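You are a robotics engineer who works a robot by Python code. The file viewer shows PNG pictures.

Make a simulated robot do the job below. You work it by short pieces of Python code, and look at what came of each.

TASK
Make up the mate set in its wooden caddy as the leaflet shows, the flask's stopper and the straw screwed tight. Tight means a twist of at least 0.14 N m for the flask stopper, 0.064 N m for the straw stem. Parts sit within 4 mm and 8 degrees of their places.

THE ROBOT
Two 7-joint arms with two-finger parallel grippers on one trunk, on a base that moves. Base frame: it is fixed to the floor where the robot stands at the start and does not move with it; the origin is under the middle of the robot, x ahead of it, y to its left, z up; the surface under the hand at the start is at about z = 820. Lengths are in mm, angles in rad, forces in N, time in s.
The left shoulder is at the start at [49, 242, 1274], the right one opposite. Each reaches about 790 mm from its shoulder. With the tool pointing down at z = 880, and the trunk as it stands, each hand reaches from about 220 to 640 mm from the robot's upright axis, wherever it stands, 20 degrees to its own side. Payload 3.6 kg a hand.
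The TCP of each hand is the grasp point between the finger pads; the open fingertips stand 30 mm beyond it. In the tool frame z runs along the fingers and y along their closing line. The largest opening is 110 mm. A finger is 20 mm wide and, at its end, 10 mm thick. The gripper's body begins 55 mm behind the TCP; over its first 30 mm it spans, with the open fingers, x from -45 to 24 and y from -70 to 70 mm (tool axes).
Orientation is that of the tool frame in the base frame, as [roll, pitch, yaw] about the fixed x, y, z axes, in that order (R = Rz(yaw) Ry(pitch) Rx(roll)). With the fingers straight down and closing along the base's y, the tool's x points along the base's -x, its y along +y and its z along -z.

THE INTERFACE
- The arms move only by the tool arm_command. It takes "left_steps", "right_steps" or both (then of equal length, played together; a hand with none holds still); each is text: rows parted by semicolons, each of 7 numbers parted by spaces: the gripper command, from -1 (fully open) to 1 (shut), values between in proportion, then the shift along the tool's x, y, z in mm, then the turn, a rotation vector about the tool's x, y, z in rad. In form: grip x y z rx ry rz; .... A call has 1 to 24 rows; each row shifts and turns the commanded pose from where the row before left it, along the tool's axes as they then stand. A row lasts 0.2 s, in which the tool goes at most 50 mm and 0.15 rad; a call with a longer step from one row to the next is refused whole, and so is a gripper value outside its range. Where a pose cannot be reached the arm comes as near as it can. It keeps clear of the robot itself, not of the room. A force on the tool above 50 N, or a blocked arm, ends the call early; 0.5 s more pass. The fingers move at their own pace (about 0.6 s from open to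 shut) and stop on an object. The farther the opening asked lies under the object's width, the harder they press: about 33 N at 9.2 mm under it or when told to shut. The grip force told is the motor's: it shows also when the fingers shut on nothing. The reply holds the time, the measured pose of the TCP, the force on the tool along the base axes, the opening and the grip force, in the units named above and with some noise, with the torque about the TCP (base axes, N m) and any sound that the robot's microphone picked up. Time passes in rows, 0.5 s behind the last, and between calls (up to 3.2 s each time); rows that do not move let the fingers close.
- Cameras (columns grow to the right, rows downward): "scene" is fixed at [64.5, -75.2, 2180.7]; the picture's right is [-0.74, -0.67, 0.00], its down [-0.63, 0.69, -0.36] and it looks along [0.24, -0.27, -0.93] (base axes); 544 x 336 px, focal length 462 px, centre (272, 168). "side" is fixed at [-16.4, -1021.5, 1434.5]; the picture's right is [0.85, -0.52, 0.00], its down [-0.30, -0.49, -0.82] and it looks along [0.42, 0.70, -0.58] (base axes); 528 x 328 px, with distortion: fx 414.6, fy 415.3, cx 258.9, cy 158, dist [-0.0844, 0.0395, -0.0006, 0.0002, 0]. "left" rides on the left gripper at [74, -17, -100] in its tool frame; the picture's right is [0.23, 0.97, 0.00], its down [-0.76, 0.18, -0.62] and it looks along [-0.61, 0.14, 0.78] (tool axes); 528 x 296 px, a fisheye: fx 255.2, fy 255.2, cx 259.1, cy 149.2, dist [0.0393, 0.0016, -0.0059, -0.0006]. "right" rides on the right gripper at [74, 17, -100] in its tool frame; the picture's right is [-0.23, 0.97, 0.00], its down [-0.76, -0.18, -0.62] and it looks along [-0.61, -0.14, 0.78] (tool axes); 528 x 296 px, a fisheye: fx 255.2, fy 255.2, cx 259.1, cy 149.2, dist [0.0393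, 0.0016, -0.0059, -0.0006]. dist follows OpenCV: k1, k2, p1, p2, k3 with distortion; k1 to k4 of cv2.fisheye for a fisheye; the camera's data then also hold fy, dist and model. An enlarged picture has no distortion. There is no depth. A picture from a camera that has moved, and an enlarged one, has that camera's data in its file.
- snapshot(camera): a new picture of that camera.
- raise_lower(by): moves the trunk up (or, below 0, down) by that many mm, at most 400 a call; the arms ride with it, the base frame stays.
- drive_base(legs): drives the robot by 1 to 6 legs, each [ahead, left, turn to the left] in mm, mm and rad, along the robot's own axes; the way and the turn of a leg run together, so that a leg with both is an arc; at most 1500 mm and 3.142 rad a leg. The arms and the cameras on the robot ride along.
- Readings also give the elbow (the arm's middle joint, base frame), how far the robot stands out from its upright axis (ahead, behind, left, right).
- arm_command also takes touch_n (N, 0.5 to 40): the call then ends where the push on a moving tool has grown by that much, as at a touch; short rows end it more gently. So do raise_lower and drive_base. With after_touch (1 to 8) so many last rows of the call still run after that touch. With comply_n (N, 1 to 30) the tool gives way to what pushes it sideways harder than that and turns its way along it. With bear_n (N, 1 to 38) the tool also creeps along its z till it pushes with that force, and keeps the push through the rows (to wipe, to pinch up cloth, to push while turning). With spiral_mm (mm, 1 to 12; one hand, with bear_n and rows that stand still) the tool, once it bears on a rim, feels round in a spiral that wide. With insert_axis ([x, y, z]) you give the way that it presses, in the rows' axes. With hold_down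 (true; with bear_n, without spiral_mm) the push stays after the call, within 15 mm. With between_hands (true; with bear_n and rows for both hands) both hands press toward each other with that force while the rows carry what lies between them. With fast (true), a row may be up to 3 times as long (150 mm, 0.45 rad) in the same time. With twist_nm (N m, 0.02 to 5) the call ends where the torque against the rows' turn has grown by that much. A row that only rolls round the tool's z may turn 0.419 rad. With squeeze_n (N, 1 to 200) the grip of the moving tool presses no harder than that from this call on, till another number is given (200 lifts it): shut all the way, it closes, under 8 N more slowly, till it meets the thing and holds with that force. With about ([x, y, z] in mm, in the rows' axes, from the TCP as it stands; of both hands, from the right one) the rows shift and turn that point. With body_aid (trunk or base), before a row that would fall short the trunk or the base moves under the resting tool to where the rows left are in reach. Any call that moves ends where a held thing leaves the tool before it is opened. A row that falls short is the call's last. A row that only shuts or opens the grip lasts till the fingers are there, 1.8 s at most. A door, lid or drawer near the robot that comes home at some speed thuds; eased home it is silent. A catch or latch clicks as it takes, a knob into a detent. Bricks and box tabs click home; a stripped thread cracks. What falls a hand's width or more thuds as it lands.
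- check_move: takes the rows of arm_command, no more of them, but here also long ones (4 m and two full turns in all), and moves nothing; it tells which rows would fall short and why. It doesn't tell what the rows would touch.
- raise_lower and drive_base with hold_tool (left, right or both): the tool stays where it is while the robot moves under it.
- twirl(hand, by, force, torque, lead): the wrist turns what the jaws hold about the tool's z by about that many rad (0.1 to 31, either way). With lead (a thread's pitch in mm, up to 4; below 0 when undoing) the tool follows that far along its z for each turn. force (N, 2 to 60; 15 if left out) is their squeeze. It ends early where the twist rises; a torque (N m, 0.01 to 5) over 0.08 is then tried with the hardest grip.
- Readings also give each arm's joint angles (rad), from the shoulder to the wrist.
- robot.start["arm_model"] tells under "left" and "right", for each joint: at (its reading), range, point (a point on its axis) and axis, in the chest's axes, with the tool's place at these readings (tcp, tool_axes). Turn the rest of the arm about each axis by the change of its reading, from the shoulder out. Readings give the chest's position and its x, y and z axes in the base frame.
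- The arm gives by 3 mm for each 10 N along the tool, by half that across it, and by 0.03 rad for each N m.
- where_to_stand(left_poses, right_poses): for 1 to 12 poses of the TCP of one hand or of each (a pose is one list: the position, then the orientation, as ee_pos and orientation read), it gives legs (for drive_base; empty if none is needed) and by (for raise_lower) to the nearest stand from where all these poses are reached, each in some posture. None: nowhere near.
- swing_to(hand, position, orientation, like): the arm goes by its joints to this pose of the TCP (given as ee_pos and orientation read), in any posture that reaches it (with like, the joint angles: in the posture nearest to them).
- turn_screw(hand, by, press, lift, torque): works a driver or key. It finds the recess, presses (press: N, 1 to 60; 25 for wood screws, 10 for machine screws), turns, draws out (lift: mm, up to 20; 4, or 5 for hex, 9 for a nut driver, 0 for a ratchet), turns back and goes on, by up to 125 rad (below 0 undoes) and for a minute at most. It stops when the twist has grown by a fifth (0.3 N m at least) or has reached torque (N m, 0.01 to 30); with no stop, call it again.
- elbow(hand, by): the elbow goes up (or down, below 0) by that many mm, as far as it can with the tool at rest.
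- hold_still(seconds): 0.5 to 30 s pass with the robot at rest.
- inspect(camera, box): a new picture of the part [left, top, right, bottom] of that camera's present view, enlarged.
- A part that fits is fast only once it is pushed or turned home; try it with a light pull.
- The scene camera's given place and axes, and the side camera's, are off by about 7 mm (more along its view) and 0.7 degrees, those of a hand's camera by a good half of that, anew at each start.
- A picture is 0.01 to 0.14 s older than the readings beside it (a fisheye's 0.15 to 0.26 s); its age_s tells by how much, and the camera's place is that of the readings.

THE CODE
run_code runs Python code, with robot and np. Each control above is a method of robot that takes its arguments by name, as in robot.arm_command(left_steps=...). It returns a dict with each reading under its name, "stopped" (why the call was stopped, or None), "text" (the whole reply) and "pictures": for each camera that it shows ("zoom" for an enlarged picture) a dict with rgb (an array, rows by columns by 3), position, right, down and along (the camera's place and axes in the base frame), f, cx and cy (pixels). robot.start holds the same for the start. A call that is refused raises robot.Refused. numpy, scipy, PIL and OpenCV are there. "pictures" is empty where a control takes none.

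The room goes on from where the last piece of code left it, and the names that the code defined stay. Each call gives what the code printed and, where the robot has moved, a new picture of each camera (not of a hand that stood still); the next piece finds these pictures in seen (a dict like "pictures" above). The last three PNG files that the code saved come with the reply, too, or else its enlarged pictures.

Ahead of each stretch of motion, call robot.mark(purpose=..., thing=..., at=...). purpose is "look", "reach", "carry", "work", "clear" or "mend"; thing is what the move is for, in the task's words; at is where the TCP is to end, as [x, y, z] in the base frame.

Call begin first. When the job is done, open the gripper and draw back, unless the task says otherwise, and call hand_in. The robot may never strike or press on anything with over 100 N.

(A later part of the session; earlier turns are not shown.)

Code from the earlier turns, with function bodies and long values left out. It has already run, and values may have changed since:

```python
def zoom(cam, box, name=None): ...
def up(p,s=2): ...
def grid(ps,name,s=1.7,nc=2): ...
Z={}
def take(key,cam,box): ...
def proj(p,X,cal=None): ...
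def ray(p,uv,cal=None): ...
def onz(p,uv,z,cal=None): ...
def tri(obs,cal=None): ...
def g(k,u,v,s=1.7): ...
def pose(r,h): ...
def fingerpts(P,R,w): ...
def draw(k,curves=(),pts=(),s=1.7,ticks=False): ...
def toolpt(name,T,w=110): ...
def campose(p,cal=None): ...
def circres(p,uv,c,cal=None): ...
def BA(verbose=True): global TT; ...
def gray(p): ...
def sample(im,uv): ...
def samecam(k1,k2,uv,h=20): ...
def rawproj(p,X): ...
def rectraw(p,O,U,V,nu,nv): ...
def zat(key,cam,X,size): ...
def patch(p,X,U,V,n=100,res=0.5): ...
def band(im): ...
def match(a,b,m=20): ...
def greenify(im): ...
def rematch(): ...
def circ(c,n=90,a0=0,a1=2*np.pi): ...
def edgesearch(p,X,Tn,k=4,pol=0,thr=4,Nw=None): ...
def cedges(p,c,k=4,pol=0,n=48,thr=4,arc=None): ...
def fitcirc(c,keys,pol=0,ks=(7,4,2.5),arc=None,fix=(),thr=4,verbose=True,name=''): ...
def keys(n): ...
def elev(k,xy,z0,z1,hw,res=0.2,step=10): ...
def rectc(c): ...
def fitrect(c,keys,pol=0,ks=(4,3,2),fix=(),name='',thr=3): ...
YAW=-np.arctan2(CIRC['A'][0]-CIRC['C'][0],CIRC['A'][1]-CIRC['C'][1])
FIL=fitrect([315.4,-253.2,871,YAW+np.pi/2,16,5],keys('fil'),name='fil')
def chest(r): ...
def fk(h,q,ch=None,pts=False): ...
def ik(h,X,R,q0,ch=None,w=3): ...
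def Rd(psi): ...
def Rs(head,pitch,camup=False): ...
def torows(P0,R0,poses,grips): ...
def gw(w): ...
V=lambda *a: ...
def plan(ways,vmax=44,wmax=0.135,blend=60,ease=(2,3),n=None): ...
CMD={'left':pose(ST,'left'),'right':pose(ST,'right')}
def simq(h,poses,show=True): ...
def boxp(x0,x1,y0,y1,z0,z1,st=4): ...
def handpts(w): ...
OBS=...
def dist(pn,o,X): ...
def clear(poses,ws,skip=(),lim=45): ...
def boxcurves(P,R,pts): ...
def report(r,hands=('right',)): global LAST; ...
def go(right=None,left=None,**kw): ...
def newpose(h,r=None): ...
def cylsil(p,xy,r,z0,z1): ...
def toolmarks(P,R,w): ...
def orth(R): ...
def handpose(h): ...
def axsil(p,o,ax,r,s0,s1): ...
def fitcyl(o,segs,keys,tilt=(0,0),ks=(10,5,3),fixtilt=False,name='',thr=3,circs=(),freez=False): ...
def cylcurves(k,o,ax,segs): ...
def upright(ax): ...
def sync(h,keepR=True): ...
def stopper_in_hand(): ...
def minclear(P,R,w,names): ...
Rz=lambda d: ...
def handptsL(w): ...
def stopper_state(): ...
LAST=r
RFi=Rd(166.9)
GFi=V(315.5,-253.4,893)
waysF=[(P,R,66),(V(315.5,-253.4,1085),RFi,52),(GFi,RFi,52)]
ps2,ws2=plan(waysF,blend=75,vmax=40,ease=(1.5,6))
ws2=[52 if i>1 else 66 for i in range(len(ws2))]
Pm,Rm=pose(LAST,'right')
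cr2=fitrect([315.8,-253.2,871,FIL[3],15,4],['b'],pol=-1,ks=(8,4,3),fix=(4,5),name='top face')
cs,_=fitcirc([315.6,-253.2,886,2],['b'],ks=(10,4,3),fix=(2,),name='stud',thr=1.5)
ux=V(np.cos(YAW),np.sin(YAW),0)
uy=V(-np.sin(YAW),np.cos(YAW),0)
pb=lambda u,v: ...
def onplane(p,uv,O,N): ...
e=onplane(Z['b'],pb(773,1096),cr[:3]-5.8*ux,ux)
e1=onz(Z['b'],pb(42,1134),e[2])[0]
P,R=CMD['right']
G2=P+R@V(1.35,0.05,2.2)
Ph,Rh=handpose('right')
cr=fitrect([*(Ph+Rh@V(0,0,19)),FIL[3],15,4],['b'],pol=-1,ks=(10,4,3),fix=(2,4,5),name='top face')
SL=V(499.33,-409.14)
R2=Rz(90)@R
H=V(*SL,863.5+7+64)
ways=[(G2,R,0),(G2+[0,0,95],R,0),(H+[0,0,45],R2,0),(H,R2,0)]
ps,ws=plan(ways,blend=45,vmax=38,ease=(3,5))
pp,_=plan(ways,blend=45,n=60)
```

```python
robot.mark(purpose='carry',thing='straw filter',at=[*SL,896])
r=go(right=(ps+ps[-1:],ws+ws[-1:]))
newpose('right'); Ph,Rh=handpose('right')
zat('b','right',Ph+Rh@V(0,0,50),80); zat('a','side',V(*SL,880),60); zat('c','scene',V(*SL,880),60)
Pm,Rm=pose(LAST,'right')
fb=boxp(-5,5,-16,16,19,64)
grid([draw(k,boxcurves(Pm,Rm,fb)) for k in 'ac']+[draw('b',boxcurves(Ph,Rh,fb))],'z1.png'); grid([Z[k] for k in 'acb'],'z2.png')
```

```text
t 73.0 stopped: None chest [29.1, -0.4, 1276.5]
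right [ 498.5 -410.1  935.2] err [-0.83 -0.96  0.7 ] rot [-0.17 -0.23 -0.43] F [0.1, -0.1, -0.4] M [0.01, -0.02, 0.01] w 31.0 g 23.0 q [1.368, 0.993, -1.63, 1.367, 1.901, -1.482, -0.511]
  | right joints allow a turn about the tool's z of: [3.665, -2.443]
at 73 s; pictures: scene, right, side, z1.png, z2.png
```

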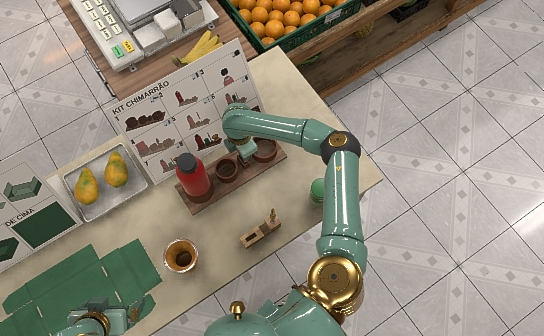

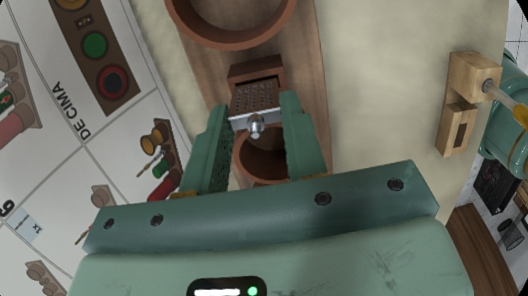

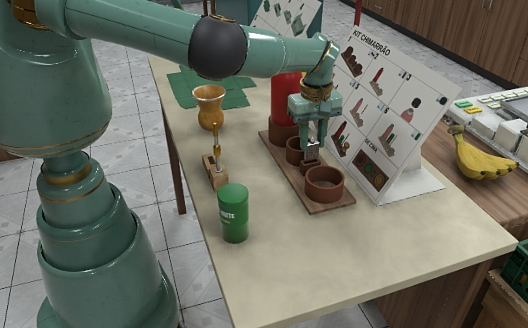

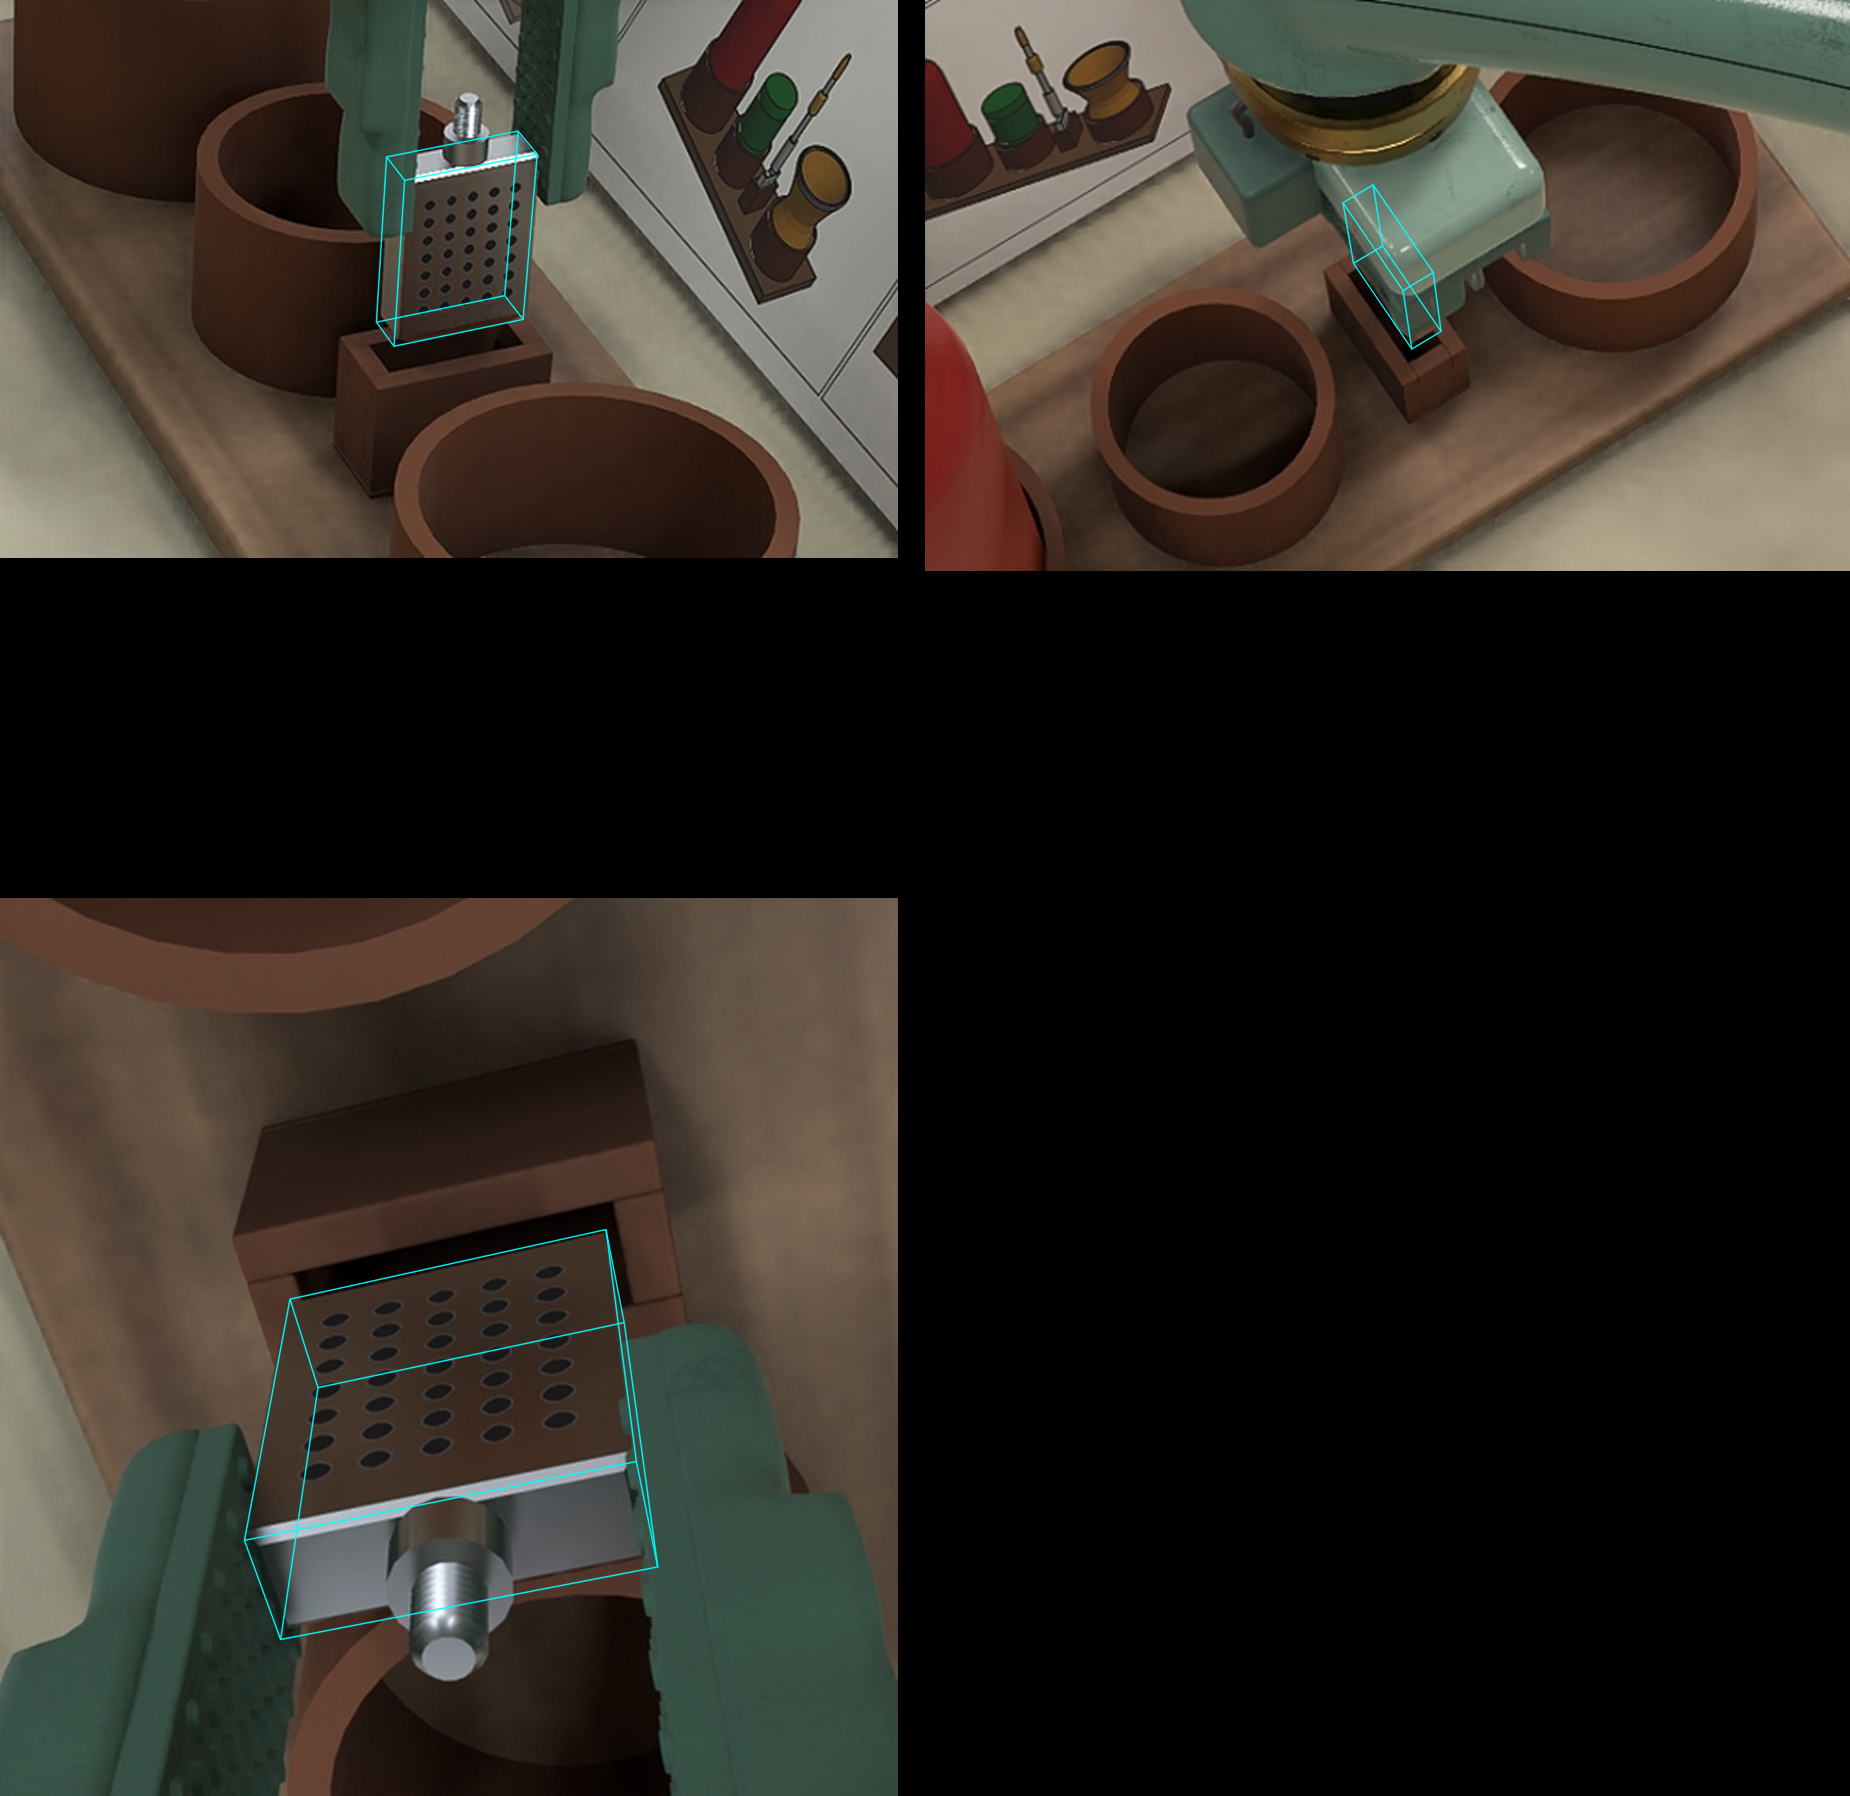

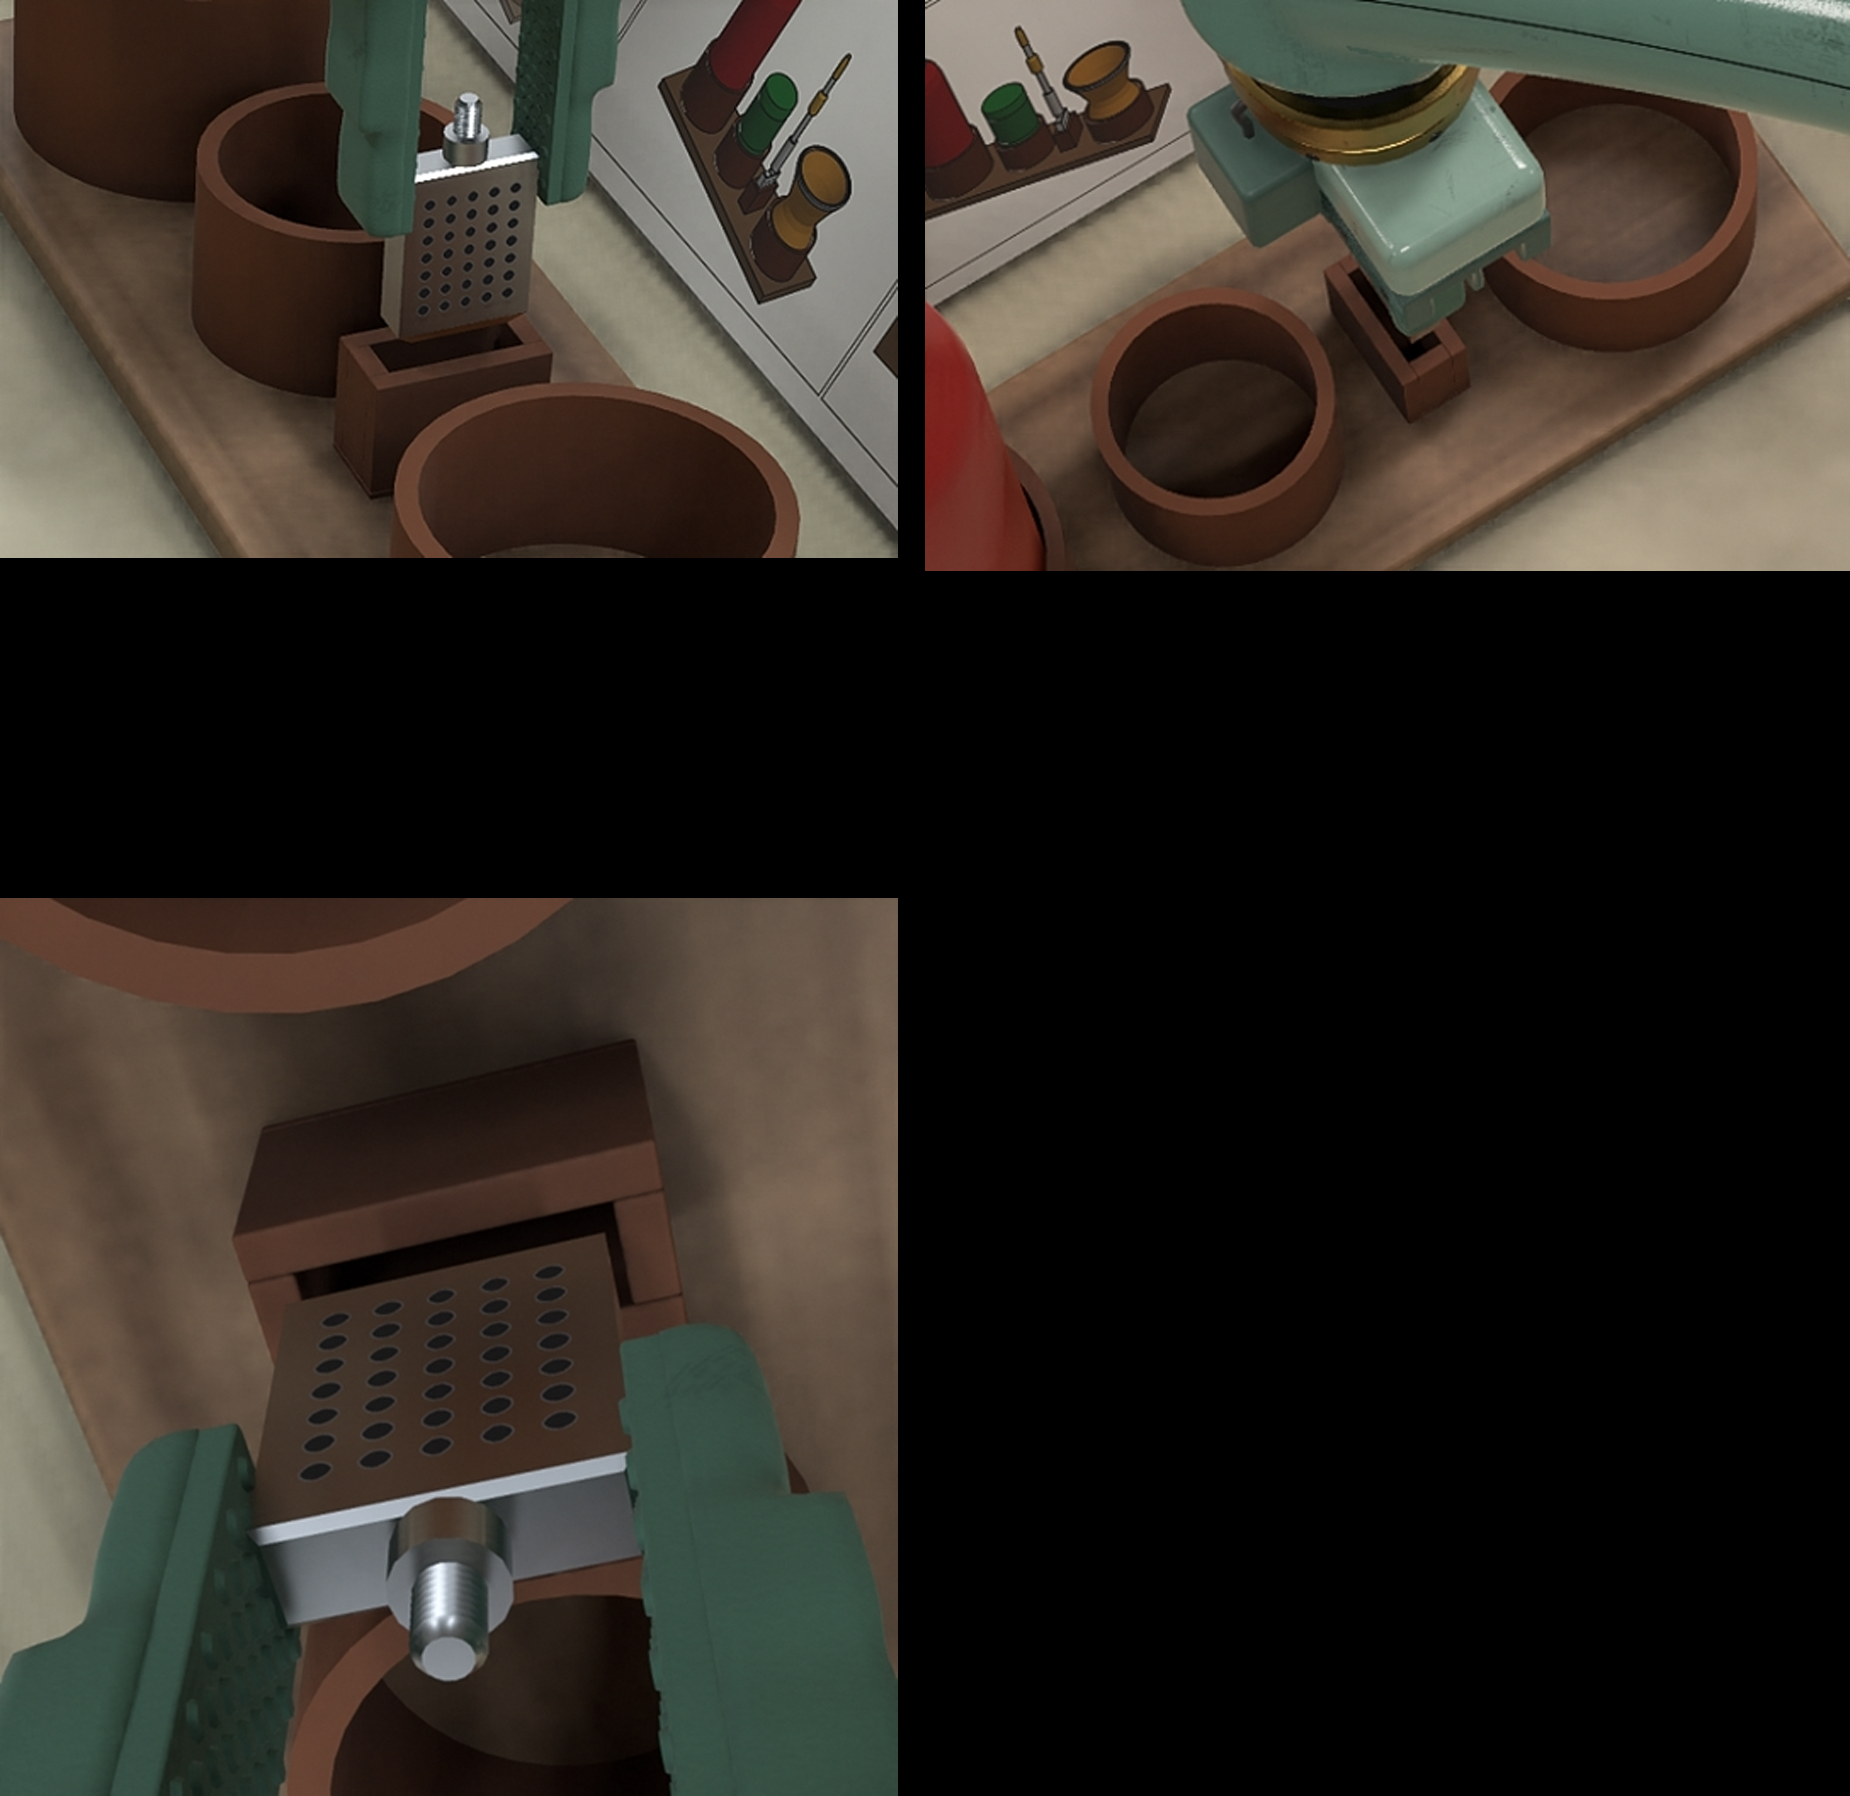

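```python
SLo=fitrect([*SL,863.5,YAW,21.8,10.8],['a','c'],ks=(3,2),fix=(3,4,5),name='outer fixed cams',thr=2)
SLh=fitrect([SL[0],SL[1],863.5,YAW,21.8,10.8],['b'],ks=(14,8,4,2),fix=(4,5),name='outer hand',thr=1.5)
Z['b2']=dict(Z['b']); Z['b2']['position']=Z['b']['position']+SLo[:3]-SLh[:3]
def blobs(k,guess,rad):
    gi=gray(Z[k]); out=[]
    for uv in guess:
        for it in range(4):
            u,v=np.meshgrid(uv[0]+np.arange(-rad,rad+.1,.25),uv[1]+np.arange(-rad,rad+.1,.25)); s=sample(gi,np.stack([u,v],-1)); m=(u-uv[0])**2+((v-uv[1])*(1.35 if k=='b2' else 1))**2<rad**2
            w=np.clip((np.percentile(s[m],80)+s[m].min())/2-s,0,None)*m; uv=V((u*w).sum(),(v*w).sum())/w.sum()
        out.append(uv)
    return out
ga=blobs('a',[V(*p)/1.7 for p in[(429,205),(516,188),(423,310),(508,292)]],4.5)
gb=blobs('b2',[pb(*p) for p in[(560,1420),(315,1472),(549,1272),(336,1320)]],11)
D=[tri([('a',a),('b2',b)]) for a,b in zip(ga,gb)]
for X,e in D: print((X-SLo[:3])@np.c_[ux,uy,[0,0,1]],e)
print('hand-only: foot centre rel slot',(Ph+Rh@V(0.1,-0.1,64)-SLh[:3])@np.c_[ux,uy,[0,0,1]],'yaw',np.degrees(np.arctan2(-Rh[1,1],-Rh[0,1])-SLh[3]))
grid([draw(k,[rectc(SLo)],[d[0] for d in D],s=1.5) for k in('a','b2')],'z1.png')
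```

```text
outer fixed cams [ 499.37 -409.06  863.32   -0.23   21.8    10.8 ] -13.16 rms 0.24
outer hand [ 499.93 -407.01  861.34   -0.23   21.8    10.8 ] -13.34 rms 0.06
[-10.3   -6.92  45.27] [0. 0.]
[10.42 -7.09 45.51] [0.03 0.03]
[-10.13  -7.08  16.9 ] [0.05 0.05]
[10.6  -7.17 17.05] [0.05 0.05]
hand-only: foot centre rel slot [ 0.32 -1.29  7.85] yaw -0.25661070144253834
at 73 s; pictures: z1.png
```

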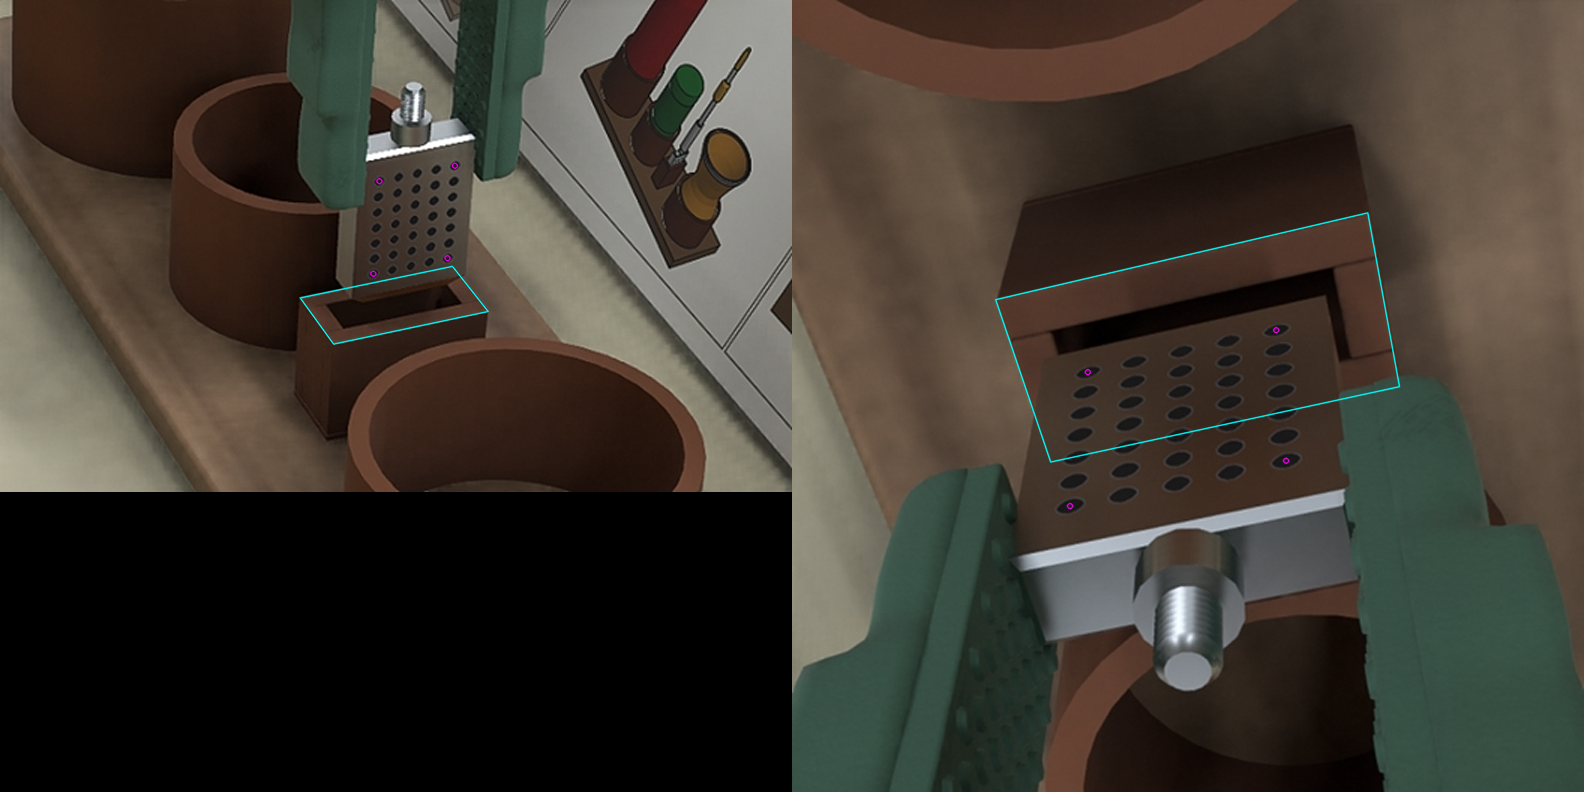

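```python
P,R=CMD['right']; P1=P+1.8*uy-0.25*ux; R1=Rz(0.3)@R; zr0=LAST['right_ee_pos'][2]
dz=[1,3,6,9,13,18,24,30,35,38,40,41.5,43]
robot.mark(purpose='carry',thing='straw filter',at=list(P1-[0,0,39.5]))
r=go(right=([(P1-[0,0,d],R1) for d in dz],[0]*len(dz)),touch_n=3)
print('sank',zr0-r['right_ee_pos'][2])
newpose('right'); zat('b','right',V(*SL,870),80); zat('a','side',V(*SL,880),60); grid([Z['a'],Z['b']],'z1.png')
```

```text
t 75.8 stopped: stopped in row 11 (right hand): the force on the tool changed by as much as was asked; the commanded pose now lies on the row's line, as far along as the tool got chest [29.0, -0.4, 1276.5]
right [ 500.2 -408.2  899.2] err [ 0.7  -0.87  7.7 ] rot [-0.13 -0.06 -0.22] F [-1.1, -0.4, -0.2] M [0.03, 0.07, -0.05] w 31.0 g 22.5 q [1.293, 0.944, -1.625, 1.288, 1.854, -1.4, -0.571]
  | right joints allow a turn about the tool's z of: [3.665, -2.443]
  | stopped in row 11 (right hand): the force on the tool changed by as much as was asked; the commanded pose now lies on the row's line, as far along as the tool got
sank 36.0
at 76 s; pictures: scene, right, side, z1.png
```

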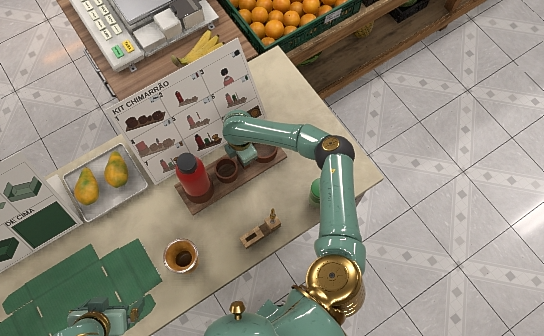

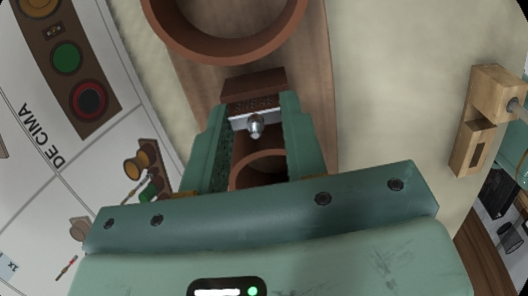

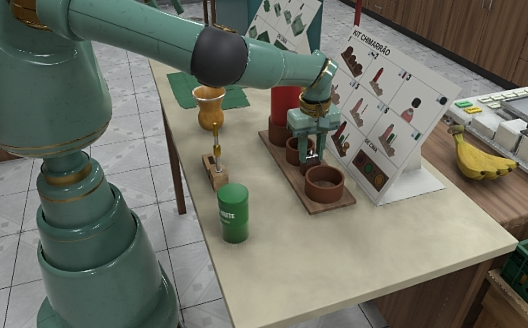

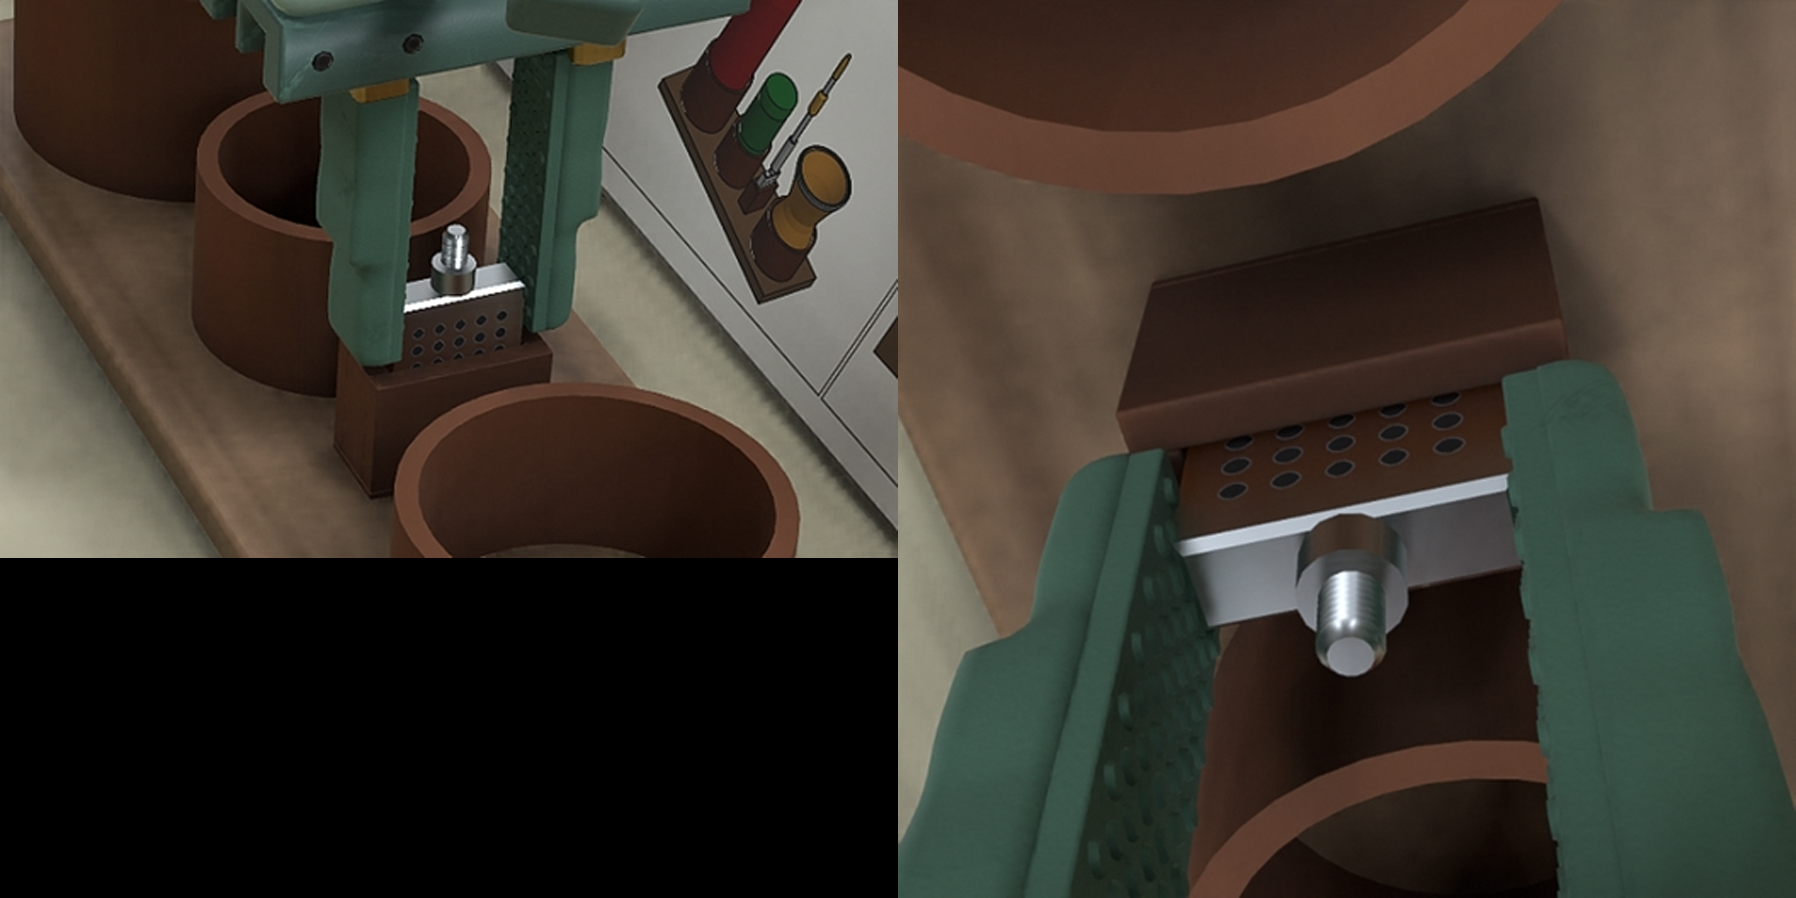

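```python
robot.mark(purpose='work',thing='straw filter',at=list(V(*LAST['right_ee_pos'])-[0,0,1.5]))
r=robot.arm_command(right_steps='; '.join(['1 0 0 0 0 0 0']*4),bear_n=6)
LAST=r; sync('right',False); report(r); print('sank',zr0-r['right_ee_pos'][2])
zat('a','side',V(*SL,880),60)
fitcirc([499.6,-409.1,894,2],['a'],ks=(4,2),fix=(1,3),name='stud')
grid([elev('a',SL,810,910,35,0.1)],'z1.png',nc=1)
```

```text
t 76.7 stopped: None chest [28.8, -0.8, 1276.0]
right [ 500.1 -408.4  898.9] err [0. 0. 0.] rot [0. 0. 0.] F [-1.8, -0.3, 6.1] M [0.0, 0.2, -0.01] w 31.0 g 22.5 q [1.288, 0.944, -1.621, 1.285, 1.855, -1.395, -0.578]
  | right joints allow a turn about the tool's z of: [3.665, -2.443]
sank 36.30000000000007
stud [ 499.58 -409.1   894.92    2.  ]  a 46 0.24
at 77 s; pictures: scene, side, z1.png
```

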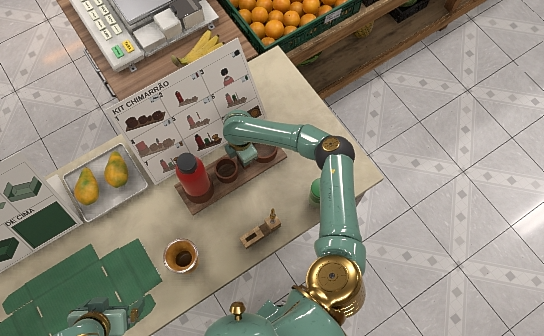

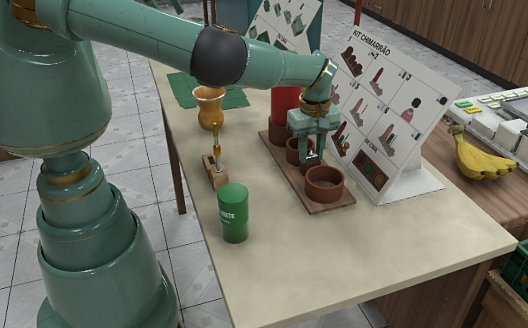

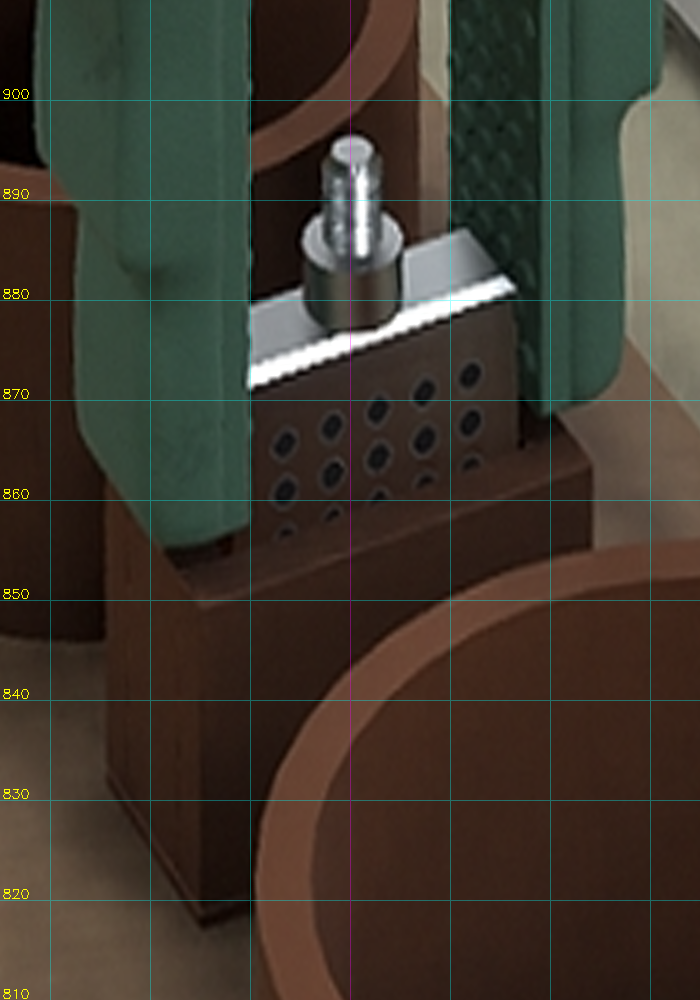

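```python
OBS.pop('fil')
P,R=CMD['right']; Pu=P+[0,0,45]
RSt=Rd(300); GSt=V(298.0,-328.2,944)
ways=[(Pu,R,46),(Pu+[-20,10,70],Rz(5)@R,44),(V(298,-328.2,1085),RSt,40),(GSt,RSt,40)]
ps2,ws2=plan(ways,blend=55,vmax=42,ease=(1.5,6)); print(len(ps2)); clear(*plan(ways,blend=55,n=70))
ck=robot.check_move(right_steps=torows(P,R,[(Pu,R)]+ps2,[0]*24))['text']; print(ck)
robot.mark(purpose='clear',thing='straw filter',at=list(Pu))
r=go(right=([(P,R),(P+[0,0,18],R),(Pu,R)],[46]*3))
for c in('scene','side'): zat('t'+c,c,V(*SL,885),60)
STUD,_=fitcirc([499.6,-409.1,894.9,2],['tscene','tside'],ks=(3,2),fix=(3,),name='stud')
zat('stem_side','side',[298,-328,925],130);zat('stem_scene','scene',[298,-328,925],60)
fitcirc([298,-327.8,990,3.5],['stem_scene','stem_side'],pol=0,ks=(3,2),name='stemtop')
grid([Z['tscene'],Z['tside']],'z1.png')
```

```text
14
{('rB', 'fing'): (43.8, 0), ('stem', 'fing'): (12.0, 68), ('stem', 'rail'): (9.0, 69), ('stem', 'back'): (28.3, 69), ('stem', 'body'): (29.0, 69)}
every row is in reach
t 78.0 stopped: None chest [29.0, -1.3, 1276.3]
right [ 500.3 -407.7  940.3] err [ 0.2  0.7 -3.6] rot [-0.11  0.03  0.  ] F [-0.4, -0.4, -1.1] M [0.04, 0.03, -0.01] w 46.1 g 0.1 q [1.363, 0.995, -1.606, 1.375, 1.906, -1.504, -0.508]
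  | right joints allow a turn about the tool's z of: [3.665, -2.443]
stud [ 517.6  -388.13  876.43    2.  ]  tside 47 0.39
stemtop [ 297.99 -328.16  990.11    3.48]  stem_scene 44 0.16 stem_side 48 0.08
at 78 s; pictures: scene, right, side, z1.png
```

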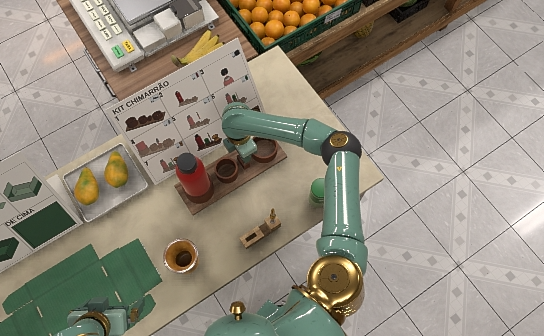

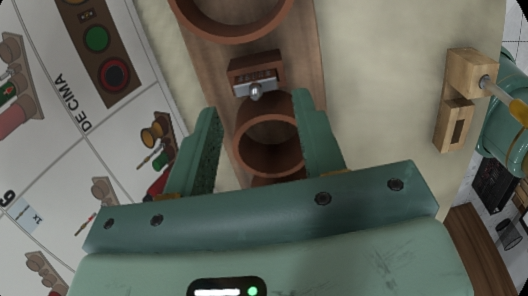

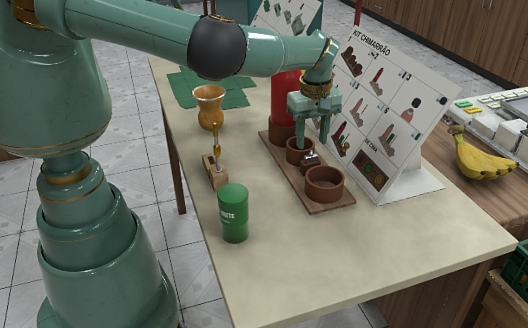

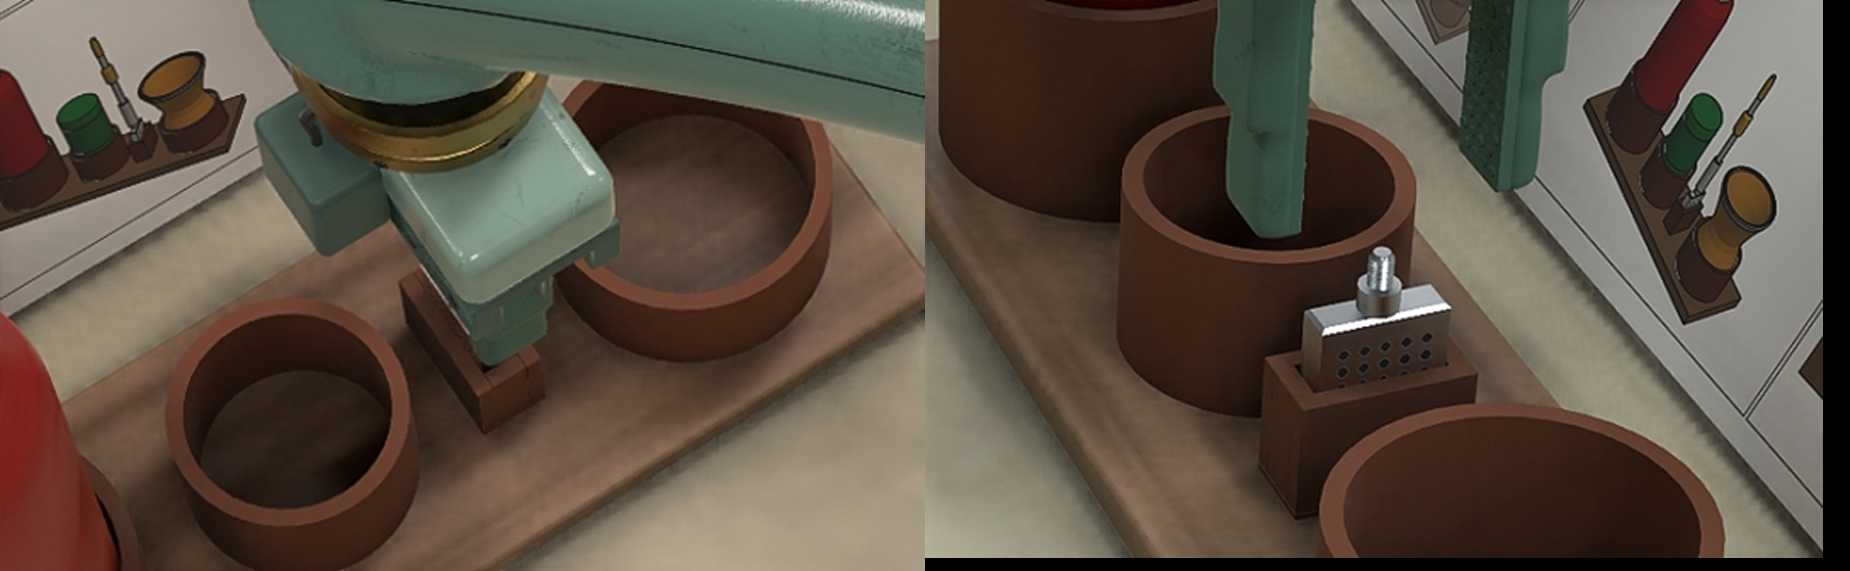

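```python
sync('right',False); P,R=CMD['right']; GSt=V(298.0,-328.2,946)
ways=[(P,R,46),(P+[-20,10,70],Rz(5)@R,46),(V(298,-328.2,1085),RSt,42),(GSt,RSt,42)]
ps2,ws2=plan(ways,blend=55,vmax=42,ease=(1.5,6))
robot.mark(purpose='reach',thing='straw stem',at=list(GSt))
r=go(right=(ps2+ps2[-1:],[42]*(len(ps2)+1)))
for c in('scene','side'): zat('t'+c,c,V(*SL,885),60)
STUD,_=fitcirc([499.6,-409.1,894.9,2],['tscene','tside'],ks=(3,2),fix=(3,),name='stud',thr=2)
newpose('right'); Ph,Rh=handpose('right')
zat('b','right',V(298,-328.2,925),90); zat('a','side',[298,-328,930],120); zat('c','scene',[298,-328,930],60)
Pm,Rm=pose(LAST,'right')
SEG=[(7.9,912-925,933-925),(4.5,870-925,903-925),(4.5,940-925,957-925),(5,961-925,978-925)]
grid([draw('a',[],toolmarks(Pm,Rm,42)),draw('tscene',[circ(STUD)]),draw('b',cylcurves('b',V(298,-328.2,925),V(0,0,1),SEG),toolmarks(Ph,Rh,42))],'z1.png')
```

```text
t 81.1 stopped: None chest [29.8, 0.3, 1273.8]
right [ 299.4 -327.9  946.1] err [1.4 0.3 0.1] rot [-0.03 -0.06  0.07] F [0.2, 0.6, 0.5] M [0.01, 0.04, -0.02] w 42.1 g 0.0 q [1.311, 1.372, -1.752, 2.309, 1.585, -1.478, -0.656]
  | right joints allow a turn about the tool's z of: [3.665, -2.269]
stud [ 500.05 -408.93  894.64    2.  ]  tscene 48 0.30 tside 47 0.42
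at 81 s; pictures: scene, right, side, z1.png
```

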